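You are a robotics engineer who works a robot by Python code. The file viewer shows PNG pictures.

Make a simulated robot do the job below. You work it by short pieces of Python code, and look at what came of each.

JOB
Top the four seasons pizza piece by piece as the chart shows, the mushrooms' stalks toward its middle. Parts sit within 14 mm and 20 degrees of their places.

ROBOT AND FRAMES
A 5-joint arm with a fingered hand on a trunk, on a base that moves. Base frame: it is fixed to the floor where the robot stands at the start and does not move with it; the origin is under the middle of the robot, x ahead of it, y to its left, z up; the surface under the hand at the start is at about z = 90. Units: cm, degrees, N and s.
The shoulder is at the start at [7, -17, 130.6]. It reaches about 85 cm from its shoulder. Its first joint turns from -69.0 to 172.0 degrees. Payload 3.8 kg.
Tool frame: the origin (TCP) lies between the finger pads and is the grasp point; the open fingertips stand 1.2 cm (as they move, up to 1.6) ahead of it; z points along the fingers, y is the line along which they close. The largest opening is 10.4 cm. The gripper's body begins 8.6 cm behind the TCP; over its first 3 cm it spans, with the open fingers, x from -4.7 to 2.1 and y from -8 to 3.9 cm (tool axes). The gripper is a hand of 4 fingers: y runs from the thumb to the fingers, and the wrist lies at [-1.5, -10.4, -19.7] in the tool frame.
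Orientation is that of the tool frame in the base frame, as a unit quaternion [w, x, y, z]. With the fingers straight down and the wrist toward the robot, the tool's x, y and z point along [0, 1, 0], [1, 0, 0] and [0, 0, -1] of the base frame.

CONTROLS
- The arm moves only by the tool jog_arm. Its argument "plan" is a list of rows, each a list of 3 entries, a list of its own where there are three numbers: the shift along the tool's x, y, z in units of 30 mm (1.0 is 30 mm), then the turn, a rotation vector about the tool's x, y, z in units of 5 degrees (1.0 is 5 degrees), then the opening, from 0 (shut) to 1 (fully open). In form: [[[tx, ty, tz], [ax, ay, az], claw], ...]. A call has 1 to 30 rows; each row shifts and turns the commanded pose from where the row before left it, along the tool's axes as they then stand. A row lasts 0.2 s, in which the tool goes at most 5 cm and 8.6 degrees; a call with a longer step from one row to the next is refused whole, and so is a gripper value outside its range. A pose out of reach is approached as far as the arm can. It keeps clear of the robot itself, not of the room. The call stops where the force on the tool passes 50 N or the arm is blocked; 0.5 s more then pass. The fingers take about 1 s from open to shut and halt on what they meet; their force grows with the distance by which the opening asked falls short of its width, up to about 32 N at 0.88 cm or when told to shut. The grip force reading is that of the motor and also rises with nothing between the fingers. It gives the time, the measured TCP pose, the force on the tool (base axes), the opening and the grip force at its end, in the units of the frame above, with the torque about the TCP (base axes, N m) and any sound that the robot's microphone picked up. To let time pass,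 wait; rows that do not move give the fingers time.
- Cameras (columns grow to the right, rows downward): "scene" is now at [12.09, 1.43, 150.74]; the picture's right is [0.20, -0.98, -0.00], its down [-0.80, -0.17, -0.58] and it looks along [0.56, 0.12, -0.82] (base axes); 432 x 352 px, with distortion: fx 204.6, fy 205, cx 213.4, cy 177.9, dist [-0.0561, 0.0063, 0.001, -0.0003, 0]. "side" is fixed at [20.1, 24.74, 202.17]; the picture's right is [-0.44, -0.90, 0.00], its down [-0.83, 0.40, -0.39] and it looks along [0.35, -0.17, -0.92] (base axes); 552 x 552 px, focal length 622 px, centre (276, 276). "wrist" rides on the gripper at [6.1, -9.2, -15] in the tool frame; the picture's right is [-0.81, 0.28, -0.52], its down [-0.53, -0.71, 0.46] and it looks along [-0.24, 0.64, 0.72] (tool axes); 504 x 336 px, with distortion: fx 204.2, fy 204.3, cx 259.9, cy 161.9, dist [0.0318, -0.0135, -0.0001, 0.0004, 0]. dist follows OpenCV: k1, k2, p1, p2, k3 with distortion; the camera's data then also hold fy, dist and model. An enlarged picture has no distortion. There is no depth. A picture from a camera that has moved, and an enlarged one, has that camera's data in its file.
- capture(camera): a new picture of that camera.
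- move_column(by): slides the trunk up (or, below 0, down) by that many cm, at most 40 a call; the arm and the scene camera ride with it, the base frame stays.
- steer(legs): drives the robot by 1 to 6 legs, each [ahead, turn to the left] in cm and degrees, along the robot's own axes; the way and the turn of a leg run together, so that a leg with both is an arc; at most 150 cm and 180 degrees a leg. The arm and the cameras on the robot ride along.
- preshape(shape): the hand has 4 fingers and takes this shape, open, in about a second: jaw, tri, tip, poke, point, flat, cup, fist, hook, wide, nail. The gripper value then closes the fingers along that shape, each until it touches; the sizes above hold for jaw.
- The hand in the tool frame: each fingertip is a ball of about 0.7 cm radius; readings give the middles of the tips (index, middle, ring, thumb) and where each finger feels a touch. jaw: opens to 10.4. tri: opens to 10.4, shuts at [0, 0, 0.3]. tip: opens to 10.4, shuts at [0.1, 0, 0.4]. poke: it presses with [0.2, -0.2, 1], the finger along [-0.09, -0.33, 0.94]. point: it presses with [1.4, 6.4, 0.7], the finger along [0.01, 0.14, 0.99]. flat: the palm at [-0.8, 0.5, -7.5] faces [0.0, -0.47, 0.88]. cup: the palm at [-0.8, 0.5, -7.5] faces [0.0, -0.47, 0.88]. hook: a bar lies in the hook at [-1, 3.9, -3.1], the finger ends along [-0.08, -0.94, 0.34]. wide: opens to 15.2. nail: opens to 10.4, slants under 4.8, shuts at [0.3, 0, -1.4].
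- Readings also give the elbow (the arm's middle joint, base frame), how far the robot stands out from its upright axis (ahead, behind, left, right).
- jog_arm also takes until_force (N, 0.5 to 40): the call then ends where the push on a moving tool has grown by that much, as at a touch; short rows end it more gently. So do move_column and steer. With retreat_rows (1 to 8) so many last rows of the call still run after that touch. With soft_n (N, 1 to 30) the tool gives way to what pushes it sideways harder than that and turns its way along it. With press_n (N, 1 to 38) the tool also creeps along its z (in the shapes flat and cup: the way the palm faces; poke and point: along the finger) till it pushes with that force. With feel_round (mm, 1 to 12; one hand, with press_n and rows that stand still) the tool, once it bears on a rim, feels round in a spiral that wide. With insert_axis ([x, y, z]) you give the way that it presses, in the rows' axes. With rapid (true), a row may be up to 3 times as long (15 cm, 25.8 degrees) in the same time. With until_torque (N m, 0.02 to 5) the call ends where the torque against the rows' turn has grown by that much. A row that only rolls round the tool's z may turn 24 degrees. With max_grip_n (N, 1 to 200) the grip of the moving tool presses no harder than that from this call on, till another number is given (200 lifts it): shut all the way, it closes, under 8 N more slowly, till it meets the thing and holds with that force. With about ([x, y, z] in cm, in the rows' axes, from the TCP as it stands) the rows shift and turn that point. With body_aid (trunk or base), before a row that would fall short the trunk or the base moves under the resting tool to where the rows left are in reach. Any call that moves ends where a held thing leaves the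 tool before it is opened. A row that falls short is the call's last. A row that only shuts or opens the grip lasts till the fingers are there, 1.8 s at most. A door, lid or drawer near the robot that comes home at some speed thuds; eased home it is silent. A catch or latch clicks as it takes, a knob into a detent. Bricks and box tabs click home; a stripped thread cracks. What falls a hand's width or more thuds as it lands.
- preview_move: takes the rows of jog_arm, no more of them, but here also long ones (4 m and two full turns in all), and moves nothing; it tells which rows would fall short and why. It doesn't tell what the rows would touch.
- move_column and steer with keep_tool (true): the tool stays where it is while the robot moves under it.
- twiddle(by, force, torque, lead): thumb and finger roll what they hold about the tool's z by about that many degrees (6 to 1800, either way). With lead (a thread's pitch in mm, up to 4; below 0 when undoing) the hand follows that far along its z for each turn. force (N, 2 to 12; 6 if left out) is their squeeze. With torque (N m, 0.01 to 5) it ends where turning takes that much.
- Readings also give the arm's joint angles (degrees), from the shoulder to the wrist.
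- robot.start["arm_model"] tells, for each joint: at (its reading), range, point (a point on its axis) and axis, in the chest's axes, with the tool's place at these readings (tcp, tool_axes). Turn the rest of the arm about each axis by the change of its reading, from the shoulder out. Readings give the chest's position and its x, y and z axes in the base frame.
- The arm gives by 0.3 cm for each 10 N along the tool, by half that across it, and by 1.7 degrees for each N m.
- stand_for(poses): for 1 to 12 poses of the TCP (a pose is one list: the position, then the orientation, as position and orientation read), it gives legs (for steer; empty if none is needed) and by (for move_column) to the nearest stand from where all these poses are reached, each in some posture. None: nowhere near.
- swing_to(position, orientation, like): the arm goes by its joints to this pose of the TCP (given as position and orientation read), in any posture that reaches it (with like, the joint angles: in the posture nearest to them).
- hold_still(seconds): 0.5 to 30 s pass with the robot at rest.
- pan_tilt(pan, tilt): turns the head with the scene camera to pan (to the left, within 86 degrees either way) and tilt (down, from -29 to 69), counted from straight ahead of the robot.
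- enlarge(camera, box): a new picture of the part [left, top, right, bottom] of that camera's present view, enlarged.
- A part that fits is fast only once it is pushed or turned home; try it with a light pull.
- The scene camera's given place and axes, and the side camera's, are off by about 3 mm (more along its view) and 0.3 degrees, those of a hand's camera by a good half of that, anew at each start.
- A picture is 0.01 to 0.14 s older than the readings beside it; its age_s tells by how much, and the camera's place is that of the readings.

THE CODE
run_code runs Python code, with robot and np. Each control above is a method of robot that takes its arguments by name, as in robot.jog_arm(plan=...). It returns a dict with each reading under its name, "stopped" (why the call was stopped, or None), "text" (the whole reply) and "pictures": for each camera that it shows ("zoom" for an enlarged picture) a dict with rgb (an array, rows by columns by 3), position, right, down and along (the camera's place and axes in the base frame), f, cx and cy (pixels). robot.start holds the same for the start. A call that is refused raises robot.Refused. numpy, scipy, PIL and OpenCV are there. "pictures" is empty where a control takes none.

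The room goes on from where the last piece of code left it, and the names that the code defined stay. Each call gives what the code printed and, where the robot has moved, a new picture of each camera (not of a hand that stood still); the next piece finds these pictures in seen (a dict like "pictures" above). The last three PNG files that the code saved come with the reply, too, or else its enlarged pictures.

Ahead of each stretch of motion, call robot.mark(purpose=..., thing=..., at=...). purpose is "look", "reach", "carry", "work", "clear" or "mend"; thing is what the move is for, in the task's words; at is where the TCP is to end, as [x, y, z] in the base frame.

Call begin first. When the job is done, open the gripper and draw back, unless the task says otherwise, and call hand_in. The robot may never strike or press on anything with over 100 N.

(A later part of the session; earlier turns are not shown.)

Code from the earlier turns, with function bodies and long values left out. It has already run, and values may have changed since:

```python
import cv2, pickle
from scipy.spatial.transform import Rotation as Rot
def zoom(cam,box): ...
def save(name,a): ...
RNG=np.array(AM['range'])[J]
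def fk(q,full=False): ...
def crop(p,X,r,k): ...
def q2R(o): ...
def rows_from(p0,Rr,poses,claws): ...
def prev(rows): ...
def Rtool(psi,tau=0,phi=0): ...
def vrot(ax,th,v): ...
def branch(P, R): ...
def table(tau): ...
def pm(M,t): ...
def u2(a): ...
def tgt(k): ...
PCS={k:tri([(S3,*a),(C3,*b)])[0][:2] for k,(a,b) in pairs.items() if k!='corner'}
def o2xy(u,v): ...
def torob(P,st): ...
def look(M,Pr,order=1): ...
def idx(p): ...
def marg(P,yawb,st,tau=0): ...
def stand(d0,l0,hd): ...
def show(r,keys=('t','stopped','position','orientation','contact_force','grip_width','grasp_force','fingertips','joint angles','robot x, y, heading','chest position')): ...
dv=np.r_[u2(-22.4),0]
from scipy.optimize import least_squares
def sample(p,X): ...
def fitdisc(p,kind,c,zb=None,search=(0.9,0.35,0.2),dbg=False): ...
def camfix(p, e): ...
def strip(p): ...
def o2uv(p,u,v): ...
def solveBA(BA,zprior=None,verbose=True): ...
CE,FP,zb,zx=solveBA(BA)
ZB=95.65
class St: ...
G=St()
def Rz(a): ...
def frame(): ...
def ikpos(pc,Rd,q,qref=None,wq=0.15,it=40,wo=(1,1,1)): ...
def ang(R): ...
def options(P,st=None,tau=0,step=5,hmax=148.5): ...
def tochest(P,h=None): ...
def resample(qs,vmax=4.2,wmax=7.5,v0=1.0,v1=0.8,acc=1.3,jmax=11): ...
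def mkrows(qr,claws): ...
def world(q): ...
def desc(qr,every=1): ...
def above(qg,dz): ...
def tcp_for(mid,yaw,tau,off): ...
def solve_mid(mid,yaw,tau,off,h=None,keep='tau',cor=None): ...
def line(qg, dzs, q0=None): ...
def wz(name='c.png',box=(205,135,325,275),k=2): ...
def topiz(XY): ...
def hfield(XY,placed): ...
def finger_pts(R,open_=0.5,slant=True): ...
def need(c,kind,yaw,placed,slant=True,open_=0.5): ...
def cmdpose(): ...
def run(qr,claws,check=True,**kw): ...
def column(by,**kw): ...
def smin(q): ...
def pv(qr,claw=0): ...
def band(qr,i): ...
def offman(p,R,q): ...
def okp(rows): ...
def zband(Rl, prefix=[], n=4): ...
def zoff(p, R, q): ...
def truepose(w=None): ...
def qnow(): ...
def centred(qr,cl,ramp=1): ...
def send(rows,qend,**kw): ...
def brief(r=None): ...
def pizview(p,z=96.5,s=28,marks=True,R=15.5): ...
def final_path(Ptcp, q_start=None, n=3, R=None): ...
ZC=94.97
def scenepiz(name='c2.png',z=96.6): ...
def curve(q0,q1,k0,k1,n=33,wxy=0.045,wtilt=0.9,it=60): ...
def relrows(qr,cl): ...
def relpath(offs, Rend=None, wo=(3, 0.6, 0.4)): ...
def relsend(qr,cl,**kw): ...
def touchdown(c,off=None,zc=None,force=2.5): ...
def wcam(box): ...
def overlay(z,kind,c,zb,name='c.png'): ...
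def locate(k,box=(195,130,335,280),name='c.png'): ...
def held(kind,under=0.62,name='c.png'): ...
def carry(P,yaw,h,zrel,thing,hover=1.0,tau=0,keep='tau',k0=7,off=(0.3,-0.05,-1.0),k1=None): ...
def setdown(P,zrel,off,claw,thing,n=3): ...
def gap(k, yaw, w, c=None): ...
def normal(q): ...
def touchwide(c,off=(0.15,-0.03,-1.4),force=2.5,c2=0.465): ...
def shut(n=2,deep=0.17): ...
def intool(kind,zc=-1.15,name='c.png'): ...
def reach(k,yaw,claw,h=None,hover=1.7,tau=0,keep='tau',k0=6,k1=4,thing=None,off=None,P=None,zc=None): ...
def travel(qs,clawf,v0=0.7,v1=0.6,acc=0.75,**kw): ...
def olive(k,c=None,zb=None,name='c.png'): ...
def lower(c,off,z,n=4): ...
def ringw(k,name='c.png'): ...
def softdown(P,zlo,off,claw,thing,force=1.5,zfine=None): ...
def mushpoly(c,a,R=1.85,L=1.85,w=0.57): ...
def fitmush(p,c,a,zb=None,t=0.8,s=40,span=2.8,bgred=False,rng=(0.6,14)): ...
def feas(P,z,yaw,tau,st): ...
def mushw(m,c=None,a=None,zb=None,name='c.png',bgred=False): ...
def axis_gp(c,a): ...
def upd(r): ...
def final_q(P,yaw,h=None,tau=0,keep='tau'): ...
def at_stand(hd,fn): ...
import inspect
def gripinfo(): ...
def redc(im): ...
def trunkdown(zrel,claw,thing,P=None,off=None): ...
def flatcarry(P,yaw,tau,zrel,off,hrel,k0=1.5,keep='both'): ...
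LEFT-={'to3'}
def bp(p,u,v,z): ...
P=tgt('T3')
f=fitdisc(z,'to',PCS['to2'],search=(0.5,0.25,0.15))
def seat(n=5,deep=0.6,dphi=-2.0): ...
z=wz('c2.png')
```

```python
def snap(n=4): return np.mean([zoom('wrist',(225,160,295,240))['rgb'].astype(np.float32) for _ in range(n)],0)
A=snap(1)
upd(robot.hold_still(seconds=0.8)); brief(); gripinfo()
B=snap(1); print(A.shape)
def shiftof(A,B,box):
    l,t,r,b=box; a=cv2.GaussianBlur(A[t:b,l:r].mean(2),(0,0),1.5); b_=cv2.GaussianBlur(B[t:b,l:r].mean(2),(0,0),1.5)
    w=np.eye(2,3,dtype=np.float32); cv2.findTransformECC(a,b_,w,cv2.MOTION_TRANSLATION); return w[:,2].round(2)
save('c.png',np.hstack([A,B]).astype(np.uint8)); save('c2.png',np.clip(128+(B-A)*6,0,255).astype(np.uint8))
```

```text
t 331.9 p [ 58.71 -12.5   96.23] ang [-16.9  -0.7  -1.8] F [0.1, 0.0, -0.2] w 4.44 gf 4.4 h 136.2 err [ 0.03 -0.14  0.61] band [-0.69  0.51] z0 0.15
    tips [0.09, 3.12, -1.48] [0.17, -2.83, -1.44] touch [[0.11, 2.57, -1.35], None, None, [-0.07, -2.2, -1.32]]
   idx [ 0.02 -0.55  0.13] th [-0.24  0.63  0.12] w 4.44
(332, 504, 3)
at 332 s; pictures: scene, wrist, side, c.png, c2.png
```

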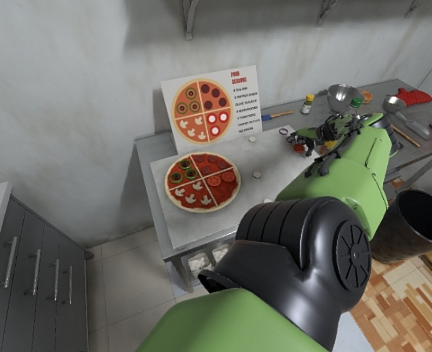

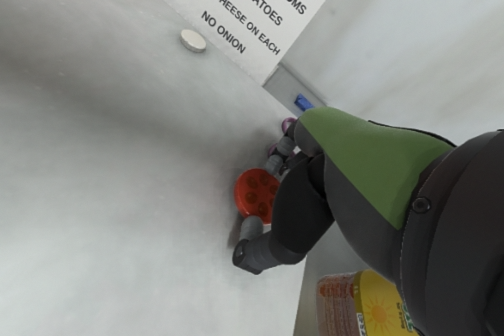

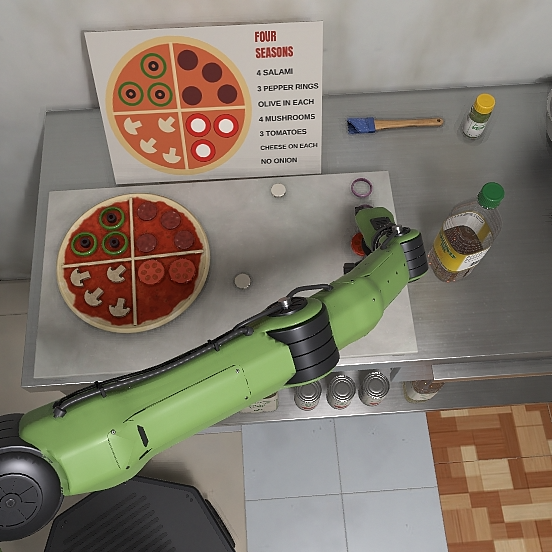

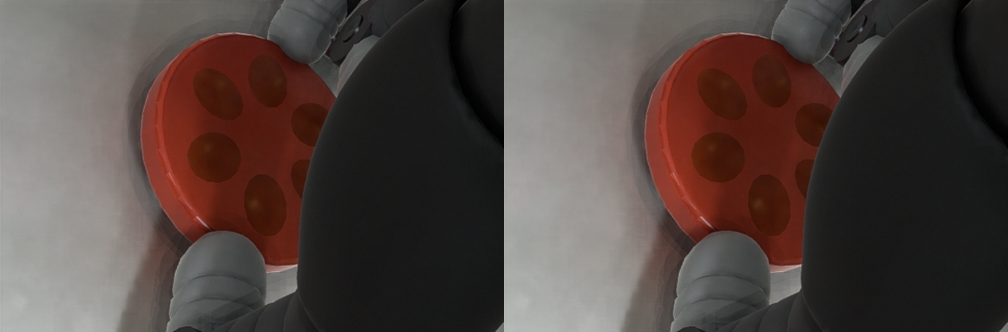

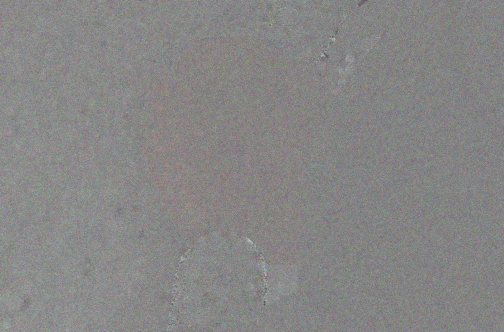

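```python
src=inspect.getsource(travel).replace('def travel(','def gentle(').replace('v0=0.7,v1=0.6,acc=0.75','v0=0.4,v1=0.4,acc=0.4').replace('((3.3,7.5,7.5),(2.7,6,6.5),(2.3,5,5.5))','((1.9,4.5,5),(1.7,4,4.5))').replace('r=travel(','r=gentle(')
exec(src)
LEFT-={'to2'}
column(2.2); gripinfo()
qm=final_q(np.array([61.0,2.5,96.7]),42,None,0,'tau'); print(qm.round(0),world(qm)[0].round(1),ang(world(qm)[1]))
qs=curve(qnow(),qm,0,0)
for q in qs[::16]:
    p,R=world(q); print(p.round(1),ang(R))
A=snap(1)
r=gentle(qs,0); brief(); ok=gripinfo()
B=snap(1); save('c.png',np.hstack([A,B]).astype(np.uint8))
```

```text
idx [-0.01 -0.51  0.06] th [-0.18  0.62  0.12] w 4.44
[-59.  86.  52.  57.  59.] [61.   2.5 96.7] [40.9 -0.   0. ]
   path {'tilt': 2.1, 'len': 15.4, 'D': 15.2, 'dmax': 59.0, 'zmax': 98.6}
[ 58.7 -12.5  98.6] [-16.9  -0.7  -1.9]
[ 59.3 -10.7  98.4] [-9.9 -0.9 -0.8]
[59.9 -8.9 98.1] [-2.8 -0.9  0.1]
[60.3 -7.1 97.9] [ 4.3 -0.7  0.8]
[60.6 -5.3 97.7] [11.4 -0.5  1.2]
[60.9 -3.4 97.4] [18.5 -0.3  1.3]
[61.  -1.6 97.2] [25.6 -0.1  1.2]
[61.1  0.3 97. ] [32.6 -0.   0.8]
[61.   2.1 96.7] [39.6 -0.   0.2]
t 336.5 p [61.18  2.49 96.7 ] ang [40.7 -0.  -0.1] F [0.4, -0.3, -0.2] w 4.46 gf 4.8 h 138.5 err [ 0.17 -0.01 -0.  ] band [-0.57  0.33] z0 0.11
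    tips [0.06, 3.03, -1.42] [0.17, -2.83, -1.44] touch [[0.1, 2.55, -1.37], None, None, [-0.05, -2.17, -1.38]]
   idx [ 0.04 -0.48  0.05] th [-0.22  0.66  0.06] w 4.46
at 336 s; pictures: scene, wrist, side, c.png
```

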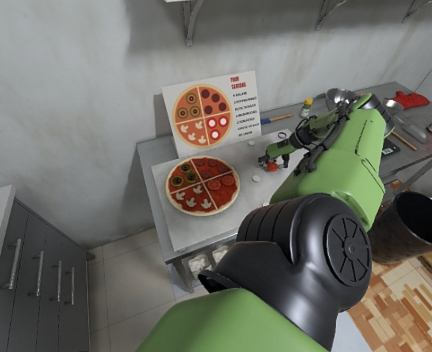

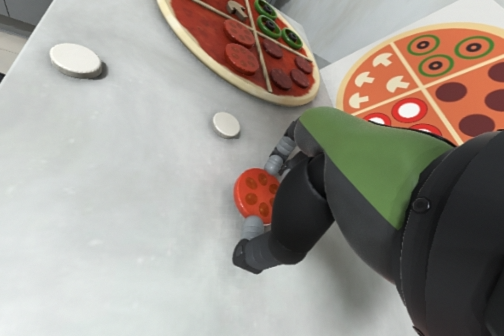

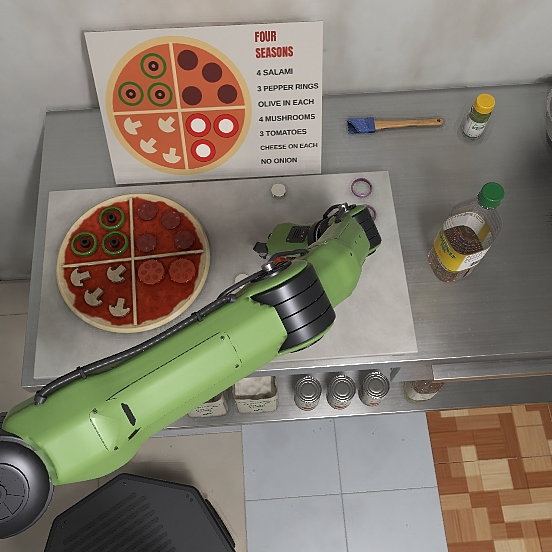

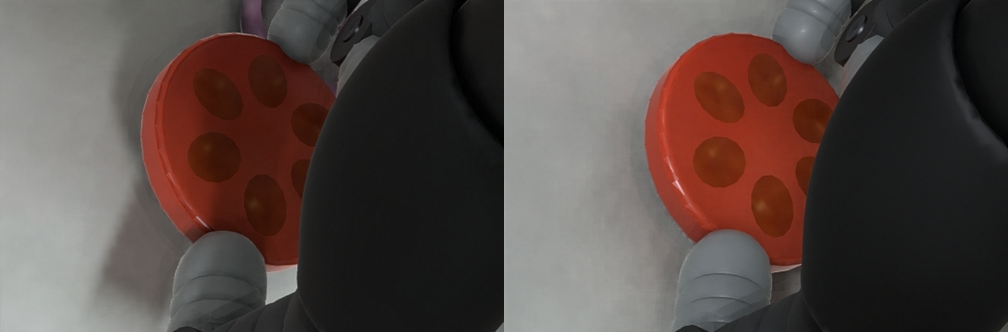

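```python
column(5.1); gripinfo()
offt=np.array([.2,.17,-1.15])
qg=solve_mid([*P,96.1+1.15],40,0,offt,h=142.0,keep='both'); G.qg=qg; print(qg.round(0),ang(world(qg)[1]),world(qg)[0].round(2))
qs=curve(qnow(),qg,0,0)
for q in qs[::16]:
    p,R=world(q); print(p.round(1),ang(R))
r=gentle(qs,0); brief(); ok=gripinfo(); print('piece over',((G.p+G.R@offt)[:2]-P).round(2))
z=wz()
```

```text
idx [-0.08 -0.42 -0.01] th [-0.21  0.64  0.02] w 4.46
[-57.  90. 103.   6.  65.] [40.  1.  0.] [65.51 26.85 97.77]
   path {'tilt': 3.7, 'len': 26.2, 'D': 24.7, 'dmax': 56.3, 'zmax': 101.8}
[ 61.1   2.6 101.8] [40.6  0.1 -0.2]
[ 62.7   5.2 101.3] [41.5  1.1 -0.7]
[ 64.2   7.9 100.8] [42.2  2.1 -1.2]
[ 65.4  10.9 100.3] [42.8  2.8 -1.5]
[66.4 14.1 99.8] [43.1  3.1 -1.8]
[67.  17.4 99.3] [43.   3.2 -1.9]
[67.2 20.6 98.9] [42.6  2.8 -1.7]
[66.8 23.7 98.4] [41.7  2.2 -1.2]
[65.8 26.4 97.9] [40.3  1.2 -0.2]
t 341.8 p [65.54 26.94 97.76] ang [40.4  1.1 -0. ] F [-0.1, 0.4, 0.3] w 4.46 gf 4.7 h 143.6 err [0.03 0.1  0.03] band [-0.27  0.21] z0 0.05
    tips [0.06, 3.03, -1.42] [0.17, -2.83, -1.44] touch [[0.09, 2.57, -1.44], None, None, [-0.06, -2.28, -1.41]]
   idx [ 0.03 -0.46 -0.02] th [-0.23  0.55  0.03] w 4.46
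piece over [0.03 0.09]
at 342 s; pictures: scene, wrist, side, c.png
```

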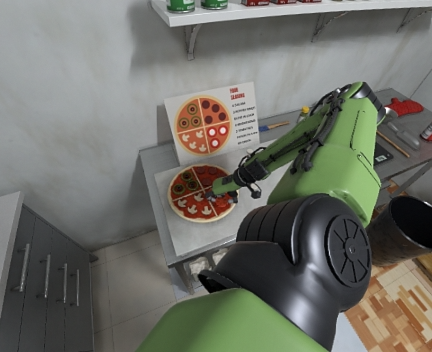

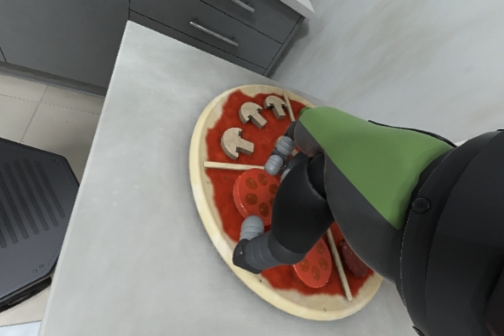

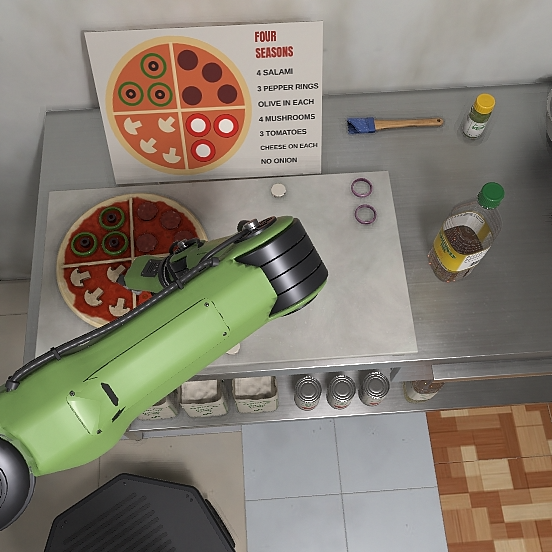

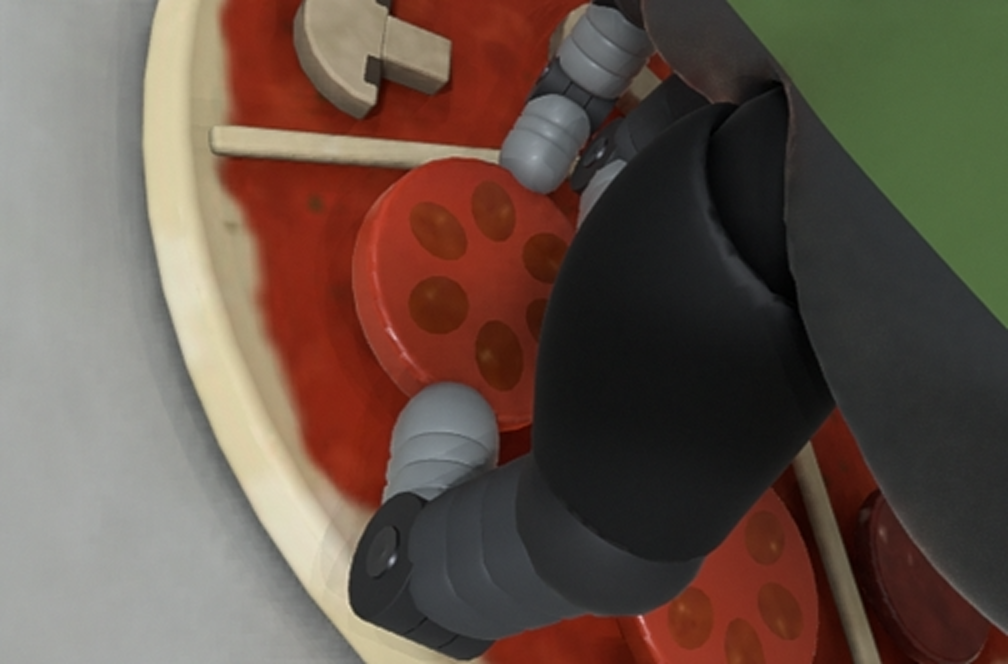

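```python
trunkdown(96.15,0.48,'tomato')
z=wz(box=(180,120,330,290),k=1.5)
for k in ('ch1','ch2','ch3'):
    print(k,PCS[k].round(1),[(int(round(y)),round(float(h),1),int(q[3])) for y,h,q in options([*PCS[k],ZC],step=10)])
for k in ('T1','T2','T3'):
    print(k,tgt(k).round(1),[(int(round(y)),round(float(h),1),int(q[3])) for y,h,q in options([*tgt(k),96.55],step=10)])
```

```text
down [65.45 26.83 96.13] [40.4  1.1  0.1] [0.3, 0.3, 0.3] 4.46 None
   idx [ 0.07 -0.41  0.05] th [-0.2   0.64 -0.05] w 4.46
t 343.8 p [65.43 26.82 96.11] ang [40.4  1.1  0.1] F [0.9, 0.0, 0.2] w 4.99 gf 0.1 h 142.0 err [0.03 0.1  0.03] band [-0.27  0.21] z0 0.01
    tips [0.08, 3.17, -1.18] [0.02, -3.24, -1.43] touch None
ch1 [77.2 -3.5] [(-21, 130.6, 16), (-11, 128.4, 26), (-1, 125.5, 38), (9, 121.2, 51)]
ch2 [62.6 11. ] [(-41, 144.1, -38), (-31, 146.2, -28), (-21, 147.3, -18), (-11, 147.3, -8), (-1, 146.7, 0), (9, 145.8, 9), (19, 144.6, 18), (29, 143.3, 26), (39, 141.8, 35), (49, 140.4, 42), (59, 138.9, 49)]
ch3 [52.1 18.1] [(-71, 146.4, -71), (39, 148.3, 22)]
T1 [71.  25.6] [(-11, 138.6, -39), (-1, 139.2, -30), (9, 139.7, -20), (19, 139.9, -10), (29, 139.7, -1), (39, 139.3, 8), (49, 138.6, 16), (59, 137.7, 25), (69, 136.8, 33), (79, 136.0, 40), (89, 135.3, 47)]
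T2 [68.7 20.5] [(-21, 141.3, -39), (-11, 142.2, -29), (-1, 142.8, -20), (9, 143.0, -10), (19, 142.8, 0), (29, 142.2, 8), (39, 141.4, 17), (49, 140.4, 25), (59, 139.4, 33), (69, 138.4, 40), (79, 137.5, 47)]
T3 [65.5 27.1] [(-21, 139.0, -54), (-11, 140.8, -44), (-1, 142.2, -34), (9, 142.9, -24), (19, 143.1, -14), (29, 142.9, -5), (39, 142.6, 2), (49, 142.0, 10), (59, 141.4, 18), (69, 140.7, 25)]
at 344 s; pictures: scene, wrist, side, c.png
```

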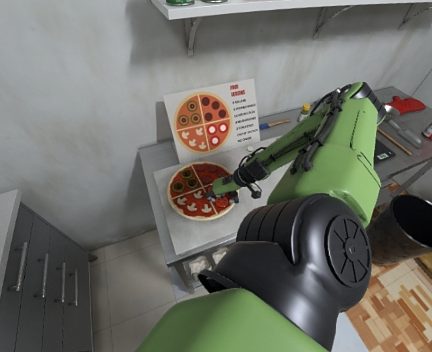

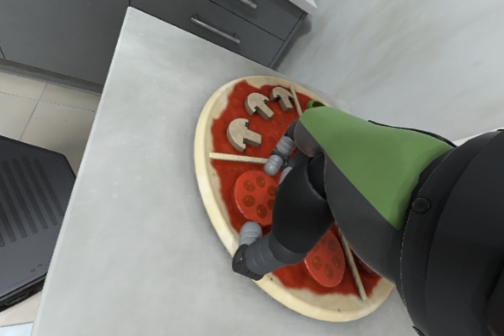

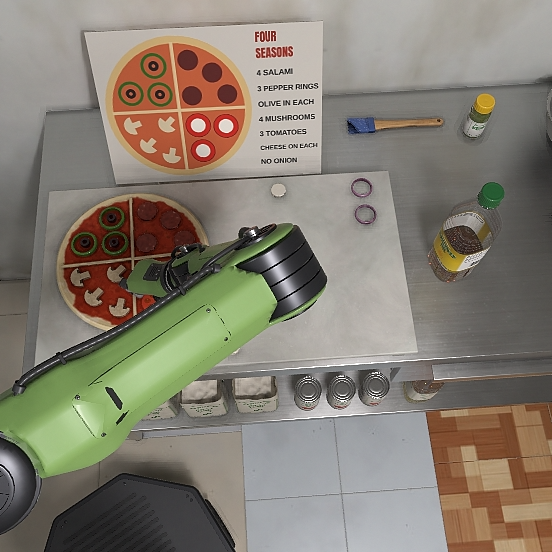

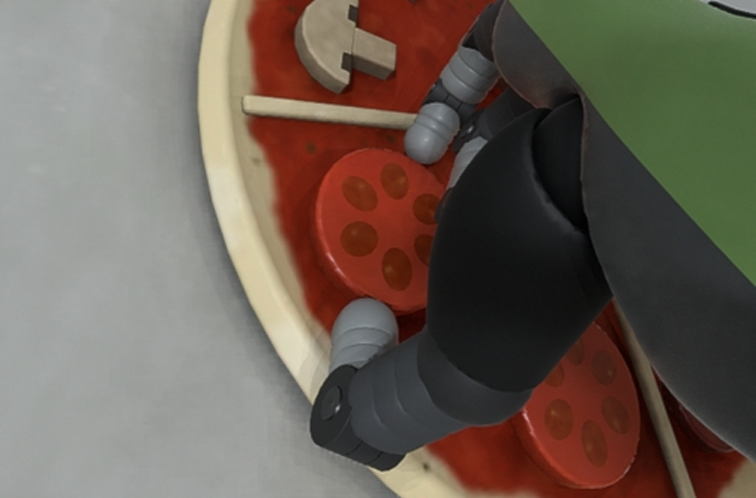

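```python
reach('ch2',25,0.36,h=143.9,thing='cheese',off=[.17,-.04,-1.4],k0=5.5,k1=3,hover=1.6)
f=locate('ch2')
p=scenepiz(z=97.05)
ps=camfix(robot.capture(camera='side')['pictures']['side'],CE['side'])
for k,(u,v) in dict(a=(116,185),b=(322,174)).items(): print(k,[round(float(bp(ps,u,v,z_)@dv),1) for z_ in (94.5,95.65)])
print(dv,np.r_[PCS['ch1'],0]@dv)
```

```text
goal ch2 [-56.  79.  76.  22.  67.] [22.9 -0.  -0. ]
   path {'tilt': 10.7, 'len': 17.9, 'D': 16.2, 'dmax': 53.9, 'zmax': 99.4}
t 347.6 p [62.99 10.88 96.58] ang [25.5  4.7  0.5] F [0.3, -0.2, -0.4] w 3.69 gf 0.0 h 143.9 err [ 0.28 -0.01  0.04] band [-0.33  0.15] z0 0.15
    tips [0.14, 2.58, -1.43] [0.17, -2.72, -1.47] touch None
seen ch2 [0.14 0.07] dr -0.07 n 52 in tool [ 0.23 -0.12  0.95]
a [76.9, 76.2]
b [76.8, 76.0]
[ 0.92454603 -0.38107038  0.        ] 72.68780266532113
at 348 s; pictures: scene, wrist, side, c.png, c2.png
```

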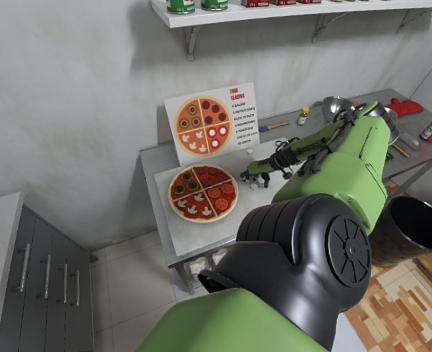

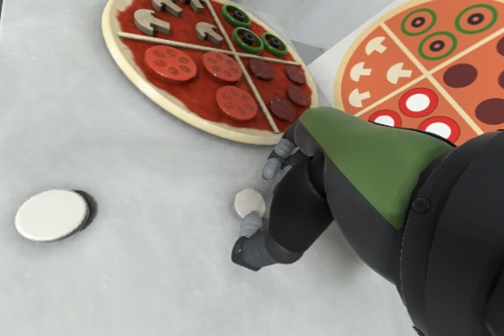

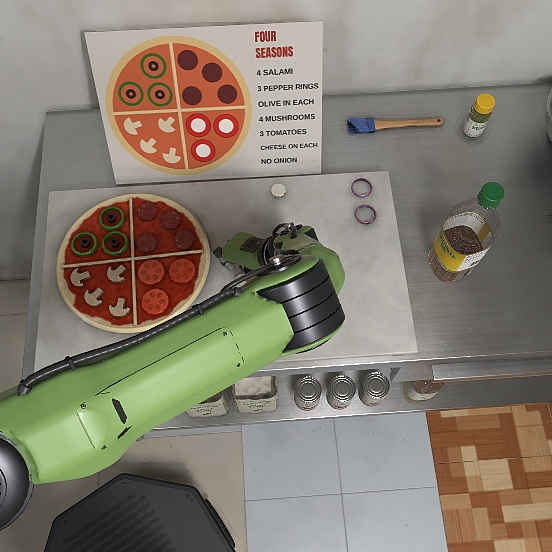

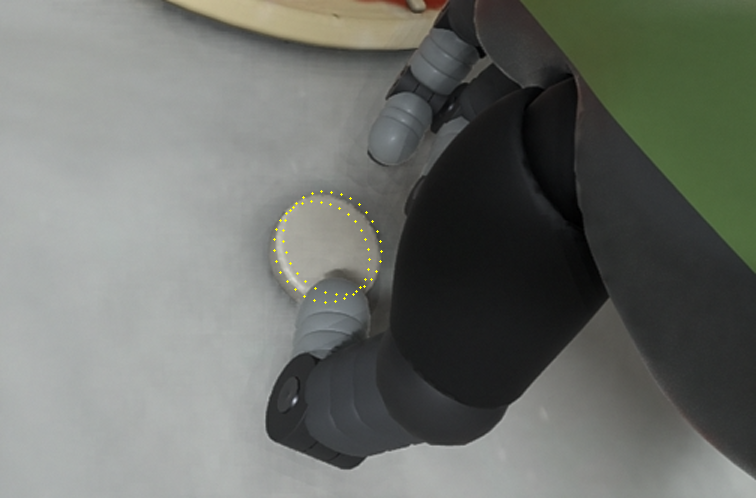

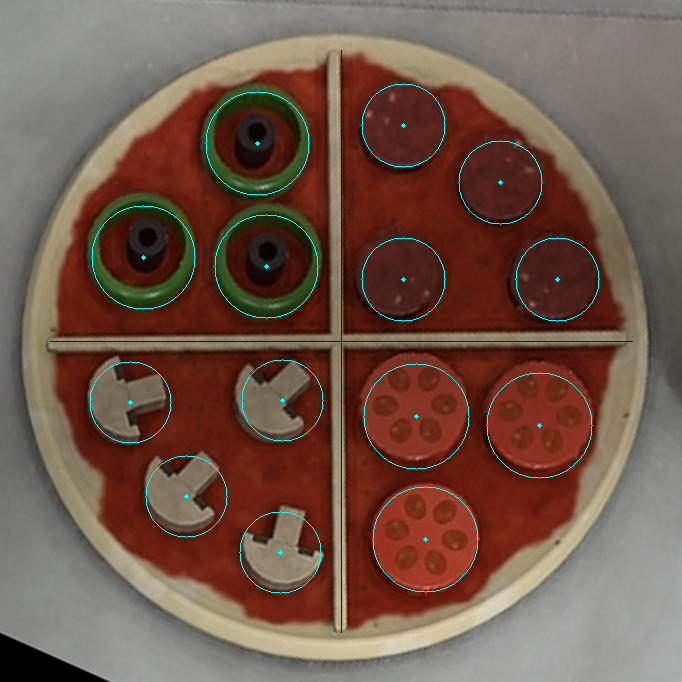

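```python
c=PCS['ch2']+0.3*(f['c']-PCS['ch2'])
r=touchdown(c,off=np.array([.22,-.05,-1.4]))
assert r['stopped'] and G.p[2]<ZC+.3
seat(5,0.33,-1.0)
z=wz('c2.png')
P=tgt('T2')
if G.r['contact_force'][2]>3.5 and 2.1<G.r['grip_width']<2.9:
    robot.mark(purpose='carry',thing='cheese',at=[float(P[0]),float(P[1]),96.55])
    column(2.0); brief(); gripinfo()
z=wz()
```

```text
touch at [62.7  10.89 94.91] piece in tool [ 0.18  0.01 -1.04] [22.8  0.5  0.1] [-0.1, 0.5, 1.7] [[0.48, 2.18, -0.75], None, None, None] stopped in row 8: th []
   seat [22.  -0.1 -0.9] True
t 350.7 p [62.8  10.86 94.82] ang [22.2  0.2 -0.9] F [2.2, -0.5, 8.7] w 2.83 gf 5.1 h 143.9 err [-0.08  0.02  0.3 ] band [-0.33  0.15] z0 0.01
    tips [0.33, 2.07, -1.43] [0.19, -2.33, -1.67] touch [[0.5, 1.54, -0.89], None, None, [-0.03, -2.08, -0.97]]
   idx [ 0.17 -0.53  0.54] th [-0.22  0.25  0.7 ] w 2.83
t 351.6 p [62.65 10.8  96.6 ] ang [22.2  0.2 -0.9] F [-0.1, 0.3, -0.4] w 2.52 gf 2.5 h 145.8 err [-0.08  0.02  0.3 ] band [-0.33  0.15] z0 0.05
    tips [0.18, 1.98, -1.41] [0.21, -2.1, -1.51] touch [[0.06, 1.54, -1.4], None, None, [0.17, -1.45, -1.55]]
   idx [-0.12 -0.44  0.01] th [-0.04  0.65 -0.04] w 2.52
at 352 s; pictures: scene, wrist, side, c2.png, c.png
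```

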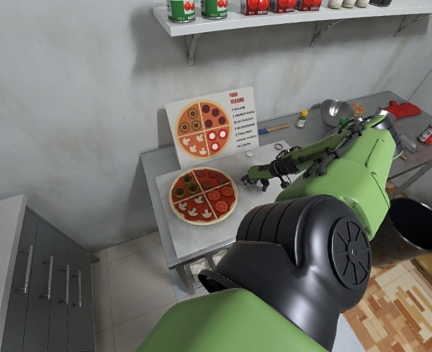

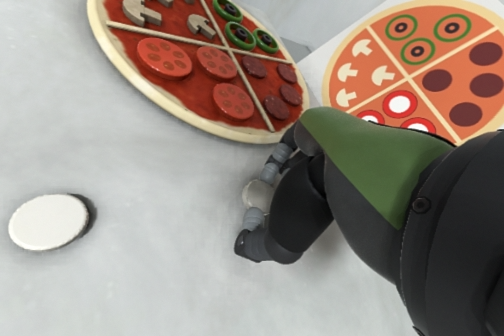

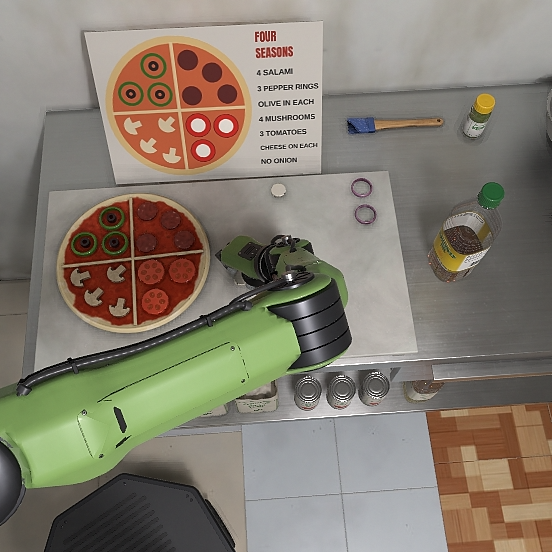

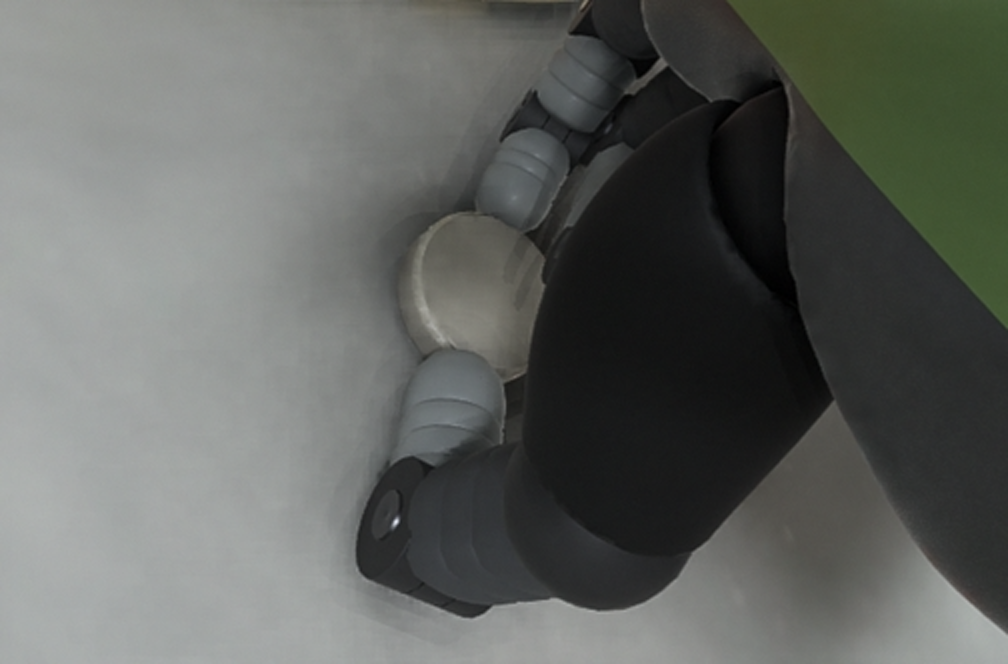

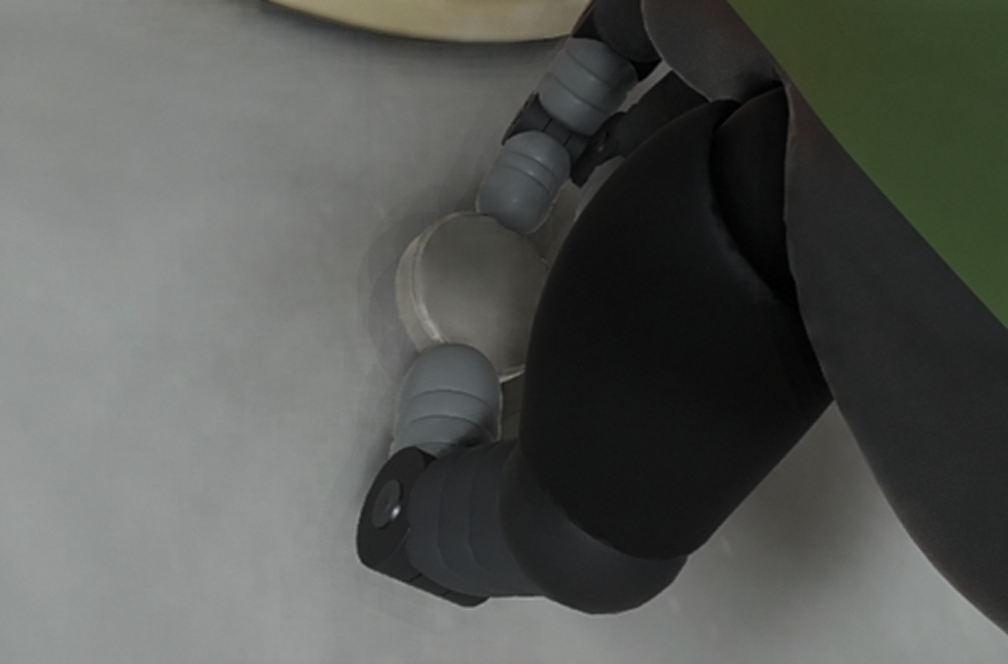

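```python
LEFT-={'ch2'}
def gcarry(P,yaw,tau,zrel,off,hrel,k0=1.5,keep='both'):
    qg=solve_mid([*P,zrel-off[2]],yaw,tau,np.array(off),h=hrel,keep=keep); G.qg=qg
    print('goal',qg.round(0),ang(world(qg)[1]),world(qg)[0].round(2))
    qs=curve(qnow(),qg,k0,0); W=np.array([world(q)[0] for q in qs]); print('   zs',W[::16,2].round(1))
    r=gentle(qs,0); brief(); ok=gripinfo()
    print('   piece over',((G.p+G.R@off)[:2]-P).round(2)); return ok
offc=np.array([.2,.05,-1.1])
ok=gcarry(P,27,0,96.62,offc,142.45,k0=1.0)
z=wz()
```

```text
goal [-55.  89.  94.   6.  73.] [27.  -0.9 -0. ] [68.72 20.25 99.93]
   path {'tilt': 2.3, 'len': 11.8, 'D': 11.2, 'dmax': 55.8, 'zmax': 99.9}
   zs [96.6 97.  97.4 97.8 98.2 98.6 99.  99.5 99.9]
t 354.1 p [ 68.86  20.34 100.08] ang [26.7 -1.  -0.1] F [0.6, 1.0, 0.2] w 2.52 gf 2.5 h 145.8 err [0.14 0.1  0.14] band [-0.15  0.27] z0 -0.07
    tips [0.22, 1.9, -1.36] [0.21, -2.1, -1.51] touch [[0.1, 1.57, -1.41], None, None, [0.21, -1.45, -1.5]]
   idx [-0.12 -0.33 -0.05] th [0.   0.65 0.01] w 2.52
   piece over [0.14 0.1 ]
at 354 s; pictures: scene, wrist, side, c.png
```

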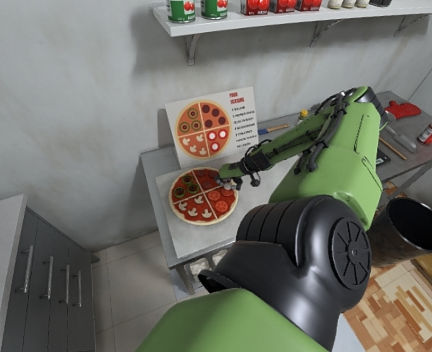

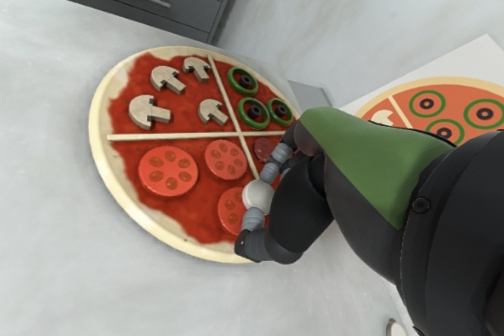

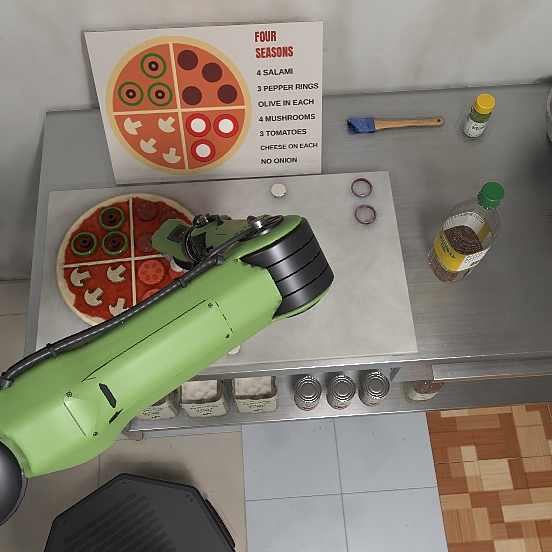

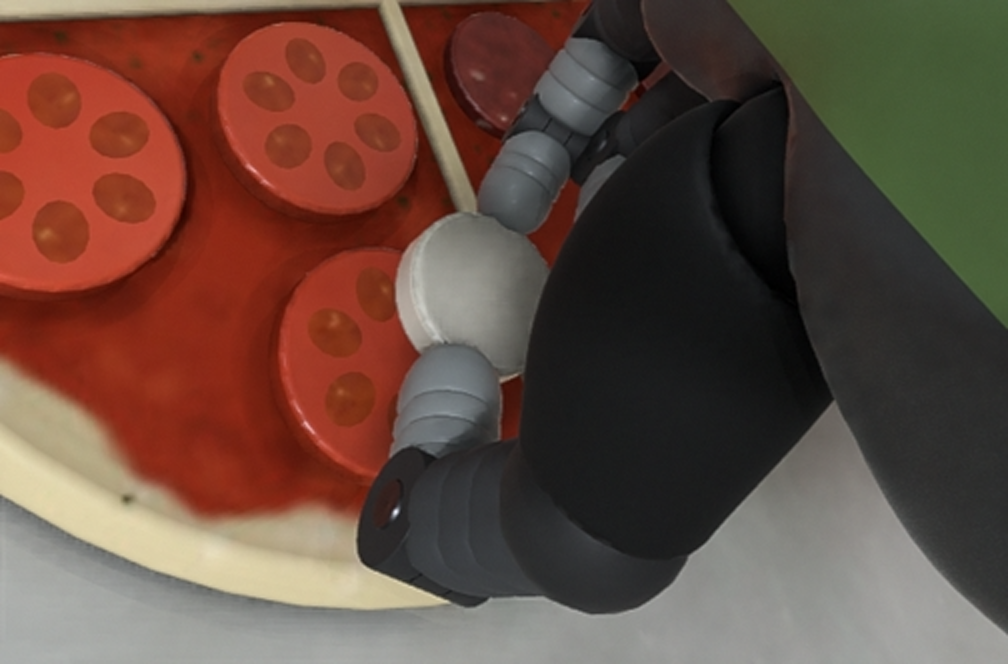

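```python
zc=wcam((205,135,325,275))
def ctr(px):
    X=np.array([bp(zc,u/2,v/2,97.08)[:2] for u,v in px])
    if len(X)==6: return X.mean(0)
    return least_squares(lambda c:np.linalg.norm(X-c,axis=1)-rs,X.mean(0)+0.5*(G.p[:2]-X.mean(0))).x
s1=[(305,60),(358,81),(378,132),(344,165),(287,146),(267,91)]
TC={'T1':ctr(s1)}; rs=np.mean([np.linalg.norm(bp(zc,u/2,v/2,97.08)[:2]-TC['T1']) for u,v in s1])
TC['T2']=ctr([(376,293),(335,332),(350,399)])
X=np.array([bp(zc,u/2,v/2,97.08)[:2] for u,v in [(54,100),(119,135),(123,198),(61,231)]]); TC['T3']=(X[0]+X[3])/2
print(rs,{k:(v-tgt(k)).round(2) for k,v in TC.items()})
d=(G.p+G.R@offc)[:2]-TC['T2']; print('cheese - tomato',d.round(2))
if np.linalg.norm(d)<0.35:
    trunkdown(96.66,0.36,'cheese'); z=wz()
```

```text
1.3781690843035743 {'T1': array([0.39, 0.03]), 'T2': array([ 0.4 , -0.09]), 'T3': array([0.06, 0.08])}
cheese - tomato [-0.26  0.19]
down [68.91 20.47 96.62] [26.8 -0.9 -0.1] [0.0, 0.1, -0.7] 2.52 None
   idx [-0.08 -0.51 -0.04] th [ 0.05  0.59 -0.01] w 2.52
t 356.5 p [68.9  20.45 96.58] ang [26.8 -0.9 -0.1] F [0.2, -0.1, -0.1] w 3.67 gf 0.0 h 142.4 err [0.14 0.1  0.14] band [-0.15  0.27] z0 0.11
    tips [0.07, 2.64, -1.48] [0.18, -2.75, -1.55] touch None
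at 356 s; pictures: scene, wrist, side, c.png
```

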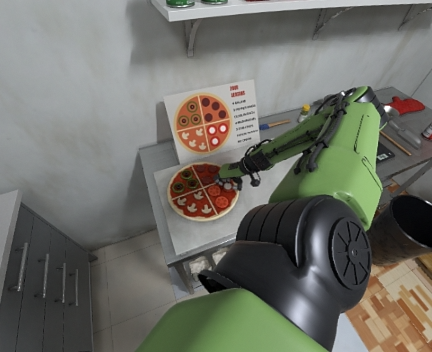

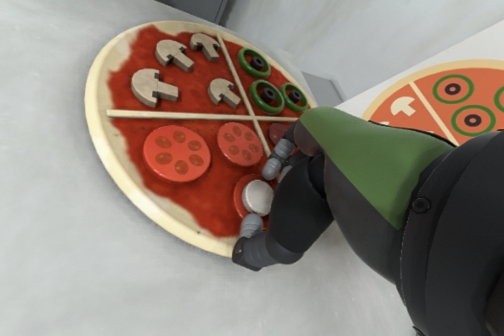

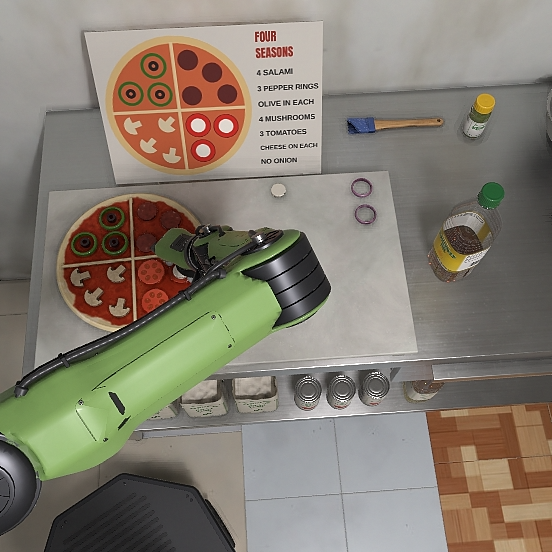

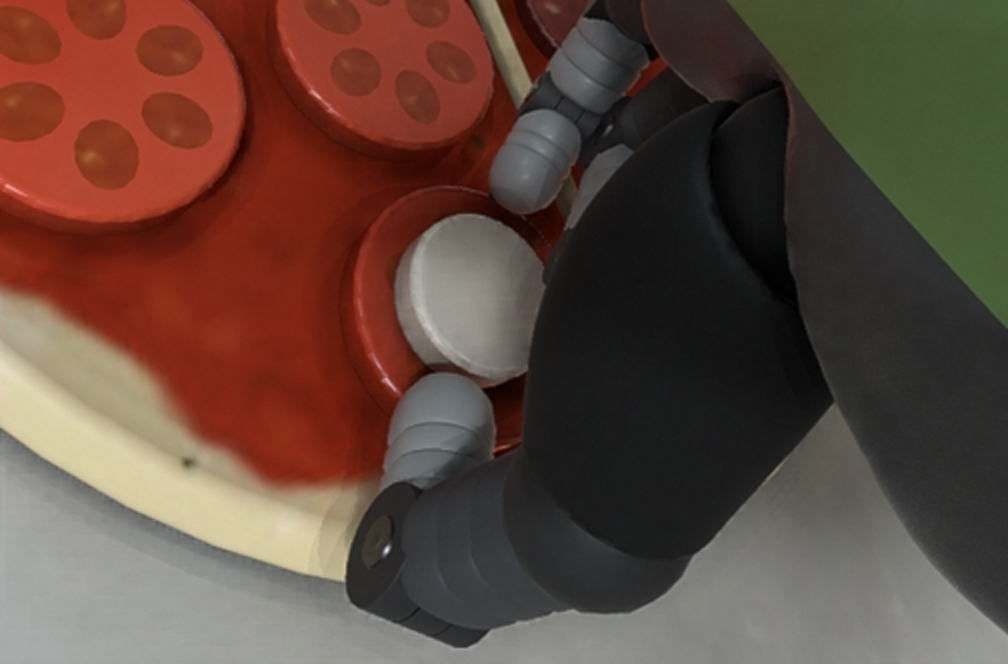

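```python
print(RNG)
for y in range(30,75,5):
    o=[]
    for tau in (-3,0,3,6,9):
        s=feas(PCS['ch3'],ZC,y,tau,G.st); o.append(s and (tau,round(float(s[0]),1),int(s[1][0]),int(s[1][3]),int(s[1][4]),round(float(s[2]),1)))
    print(y,o)
for hd in (3,-3):
    print(hd,at_stand(hd,lambda:[(int(round(y)),round(float(h),1),int(q[0]),int(q[3])) for y,h,q in options([*PCS['ch3'],ZC],step=5)]))
```

```text
[[ -66.  170.]
 [ -23.  147.]
 [   2.  144.]
 [-115.  115.]
 [-172.  172.]]
30 [None, None, None, None, None]
35 [None, None, None, None, None]
40 [None, None, None, None, None]
45 [None, None, None, None, None]
50 [None, None, None, None, None]
55 [None, None, None, None, None]
60 [None, None, None, None, None]
65 [None, None, None, None, None]
70 [None, None, None, None, None]
3 [(-67, 144.7, -48, -72), (23, 148.0, -59, 9), (28, 147.4, -60, 12), (33, 146.8, -61, 16), (38, 146.2, -63, 19)]
-3 [(-53, 142.4, -48, -64), (-18, 148.3, -48, -26), (-13, 147.7, -49, -22), (-8, 147.3, -51, -18), (-3, 146.9, -53, -14), (2, 146.5, -54, -10), (7, 146.1, -55, -6), (12, 145.7, -56, -2), (17, 145.4, -57, 1), (22, 145.0, -58, 5), (27, 144.5, -59, 8), (32, 144.1, -60, 12), (37, 143.7, -61, 16), (42, 143.3, -62, 19)]
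at 356 s; pictures: none, as the robot has not moved
```

```python
for hd in (3,0,-3):
    print(hd,'T3',at_stand(hd,lambda:[(int(round(y)),round(float(h),1),int(q[0]),int(q[3])) for y,h,q in options([*tgt('T3'),96.6],step=10)]))
    print(hd,'ch3',at_stand(hd,lambda:[(int(round(y)),round(float(h),1),int(q[0]),int(q[3])) for y,h,q in options([*PCS['ch3'],ZC],step=10)]))
for y in (-40,-30,-20,-10,0,10,20):
    print('ch1',y,[(tau,(lambda s:s and (round(float(s[0]),1),s[1].round(0).tolist()))(feas(PCS['ch1'],ZC,y,tau,G.st))) for tau in (-6,0)])
# chart plane from the side picture: bottom and top edges
ps=camfix(robot.capture(camera='side')['pictures']['side'],CE['side']); pc=camfix(robot.capture(camera='scene')['pictures']['scene'],CE['scene'])
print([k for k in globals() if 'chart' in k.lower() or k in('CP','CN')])
save('c.png',cv2.resize(zoom('side',(230,130,350,230))['rgb'],None,fx=1.3,fy=1.3))
```

```text
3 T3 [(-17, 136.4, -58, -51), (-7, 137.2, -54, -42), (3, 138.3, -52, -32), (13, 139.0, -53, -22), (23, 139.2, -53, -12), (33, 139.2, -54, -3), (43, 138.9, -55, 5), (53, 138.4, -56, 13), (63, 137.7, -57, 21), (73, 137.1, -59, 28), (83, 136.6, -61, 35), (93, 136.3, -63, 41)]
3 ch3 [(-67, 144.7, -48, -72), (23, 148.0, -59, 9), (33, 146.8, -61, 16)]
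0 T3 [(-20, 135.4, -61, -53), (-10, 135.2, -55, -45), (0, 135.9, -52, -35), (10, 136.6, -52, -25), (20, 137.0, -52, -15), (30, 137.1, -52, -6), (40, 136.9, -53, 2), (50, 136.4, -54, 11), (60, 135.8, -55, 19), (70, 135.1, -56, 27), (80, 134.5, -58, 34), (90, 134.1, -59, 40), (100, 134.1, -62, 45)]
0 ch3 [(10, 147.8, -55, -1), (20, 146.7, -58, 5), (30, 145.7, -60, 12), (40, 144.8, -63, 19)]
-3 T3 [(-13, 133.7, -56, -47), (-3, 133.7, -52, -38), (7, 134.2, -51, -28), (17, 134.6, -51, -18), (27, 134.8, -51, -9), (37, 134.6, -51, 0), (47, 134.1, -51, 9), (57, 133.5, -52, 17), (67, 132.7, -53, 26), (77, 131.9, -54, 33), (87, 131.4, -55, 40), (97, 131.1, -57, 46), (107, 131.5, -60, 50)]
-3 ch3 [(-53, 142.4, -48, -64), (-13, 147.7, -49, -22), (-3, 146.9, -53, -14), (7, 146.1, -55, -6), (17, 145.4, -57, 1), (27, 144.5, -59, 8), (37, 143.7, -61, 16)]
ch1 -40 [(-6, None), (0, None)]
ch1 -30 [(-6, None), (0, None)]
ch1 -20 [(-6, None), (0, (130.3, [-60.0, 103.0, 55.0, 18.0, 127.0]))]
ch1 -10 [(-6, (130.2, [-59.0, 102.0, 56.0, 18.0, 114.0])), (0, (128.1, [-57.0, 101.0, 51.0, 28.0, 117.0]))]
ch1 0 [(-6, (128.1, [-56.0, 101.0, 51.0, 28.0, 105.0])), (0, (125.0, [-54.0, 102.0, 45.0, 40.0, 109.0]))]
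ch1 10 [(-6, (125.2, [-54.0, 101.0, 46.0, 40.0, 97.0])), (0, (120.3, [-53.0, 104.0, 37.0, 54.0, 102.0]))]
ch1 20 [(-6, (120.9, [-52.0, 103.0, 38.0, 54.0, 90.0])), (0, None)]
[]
at 356 s; pictures: c.png
```

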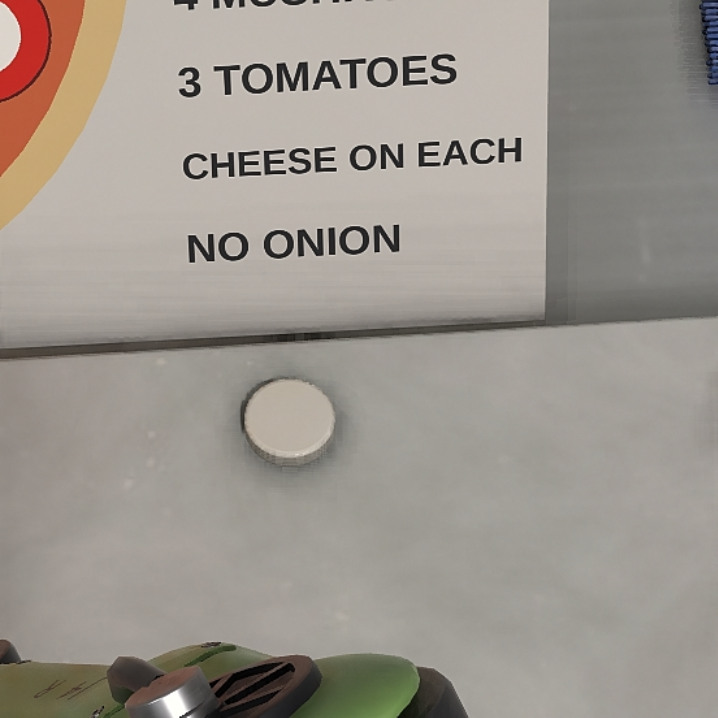

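```python
for L in G.log:
    if 234<L['t']<238 and 'true' in L: print(L['t'],np.round(L['true'][0],1),ang(L['true'][1]),L['grip_width'],L['contact_force'])
zs=camfix(zoom('side',(290,0,360,70)),CE['side']); zs2=camfix(zoom('side',(290,140,360,210)),CE['side'])
ps=robot.capture(camera='scene')['pictures']['scene']
zc1=camfix(zoom('scene',(225,65,285,115)),CE['scene']); zc2=camfix(zoom('scene',(230,120,290,170)),CE['scene'])
print(zs['rgb'].shape,zc1['rgb'].shape)
save('c.png',np.hstack([zs['rgb'],zs2['rgb']])); save('c2.png',np.hstack([zc1['rgb'],zc2['rgb']]))
zh=camfix(zoom('scene',(195,155,265,205)),CE['scene']); save('c3.png',cv2.resize(zh['rgb'],None,fx=2,fy=2,interpolation=cv2.INTER_CUBIC))
```

```text
235.3 [74.2 -9.4 94.9] [-32.1   4.4   0.2] 4.28 [-0.8, 0.1, 0.1]
236.2 [74.1 -9.4 94.9] [-32.1   4.   -0.1] 3.26 [1.3, -1.4, 4.9]
237.3 [74.1 -9.5 97.2] [-32.2   4.2   0.2] 3.22 [0.4, 0.1, -0.8]
(552, 552, 3) (349, 432, 3)
at 356 s; pictures: c.png, c2.png, c3.png
```

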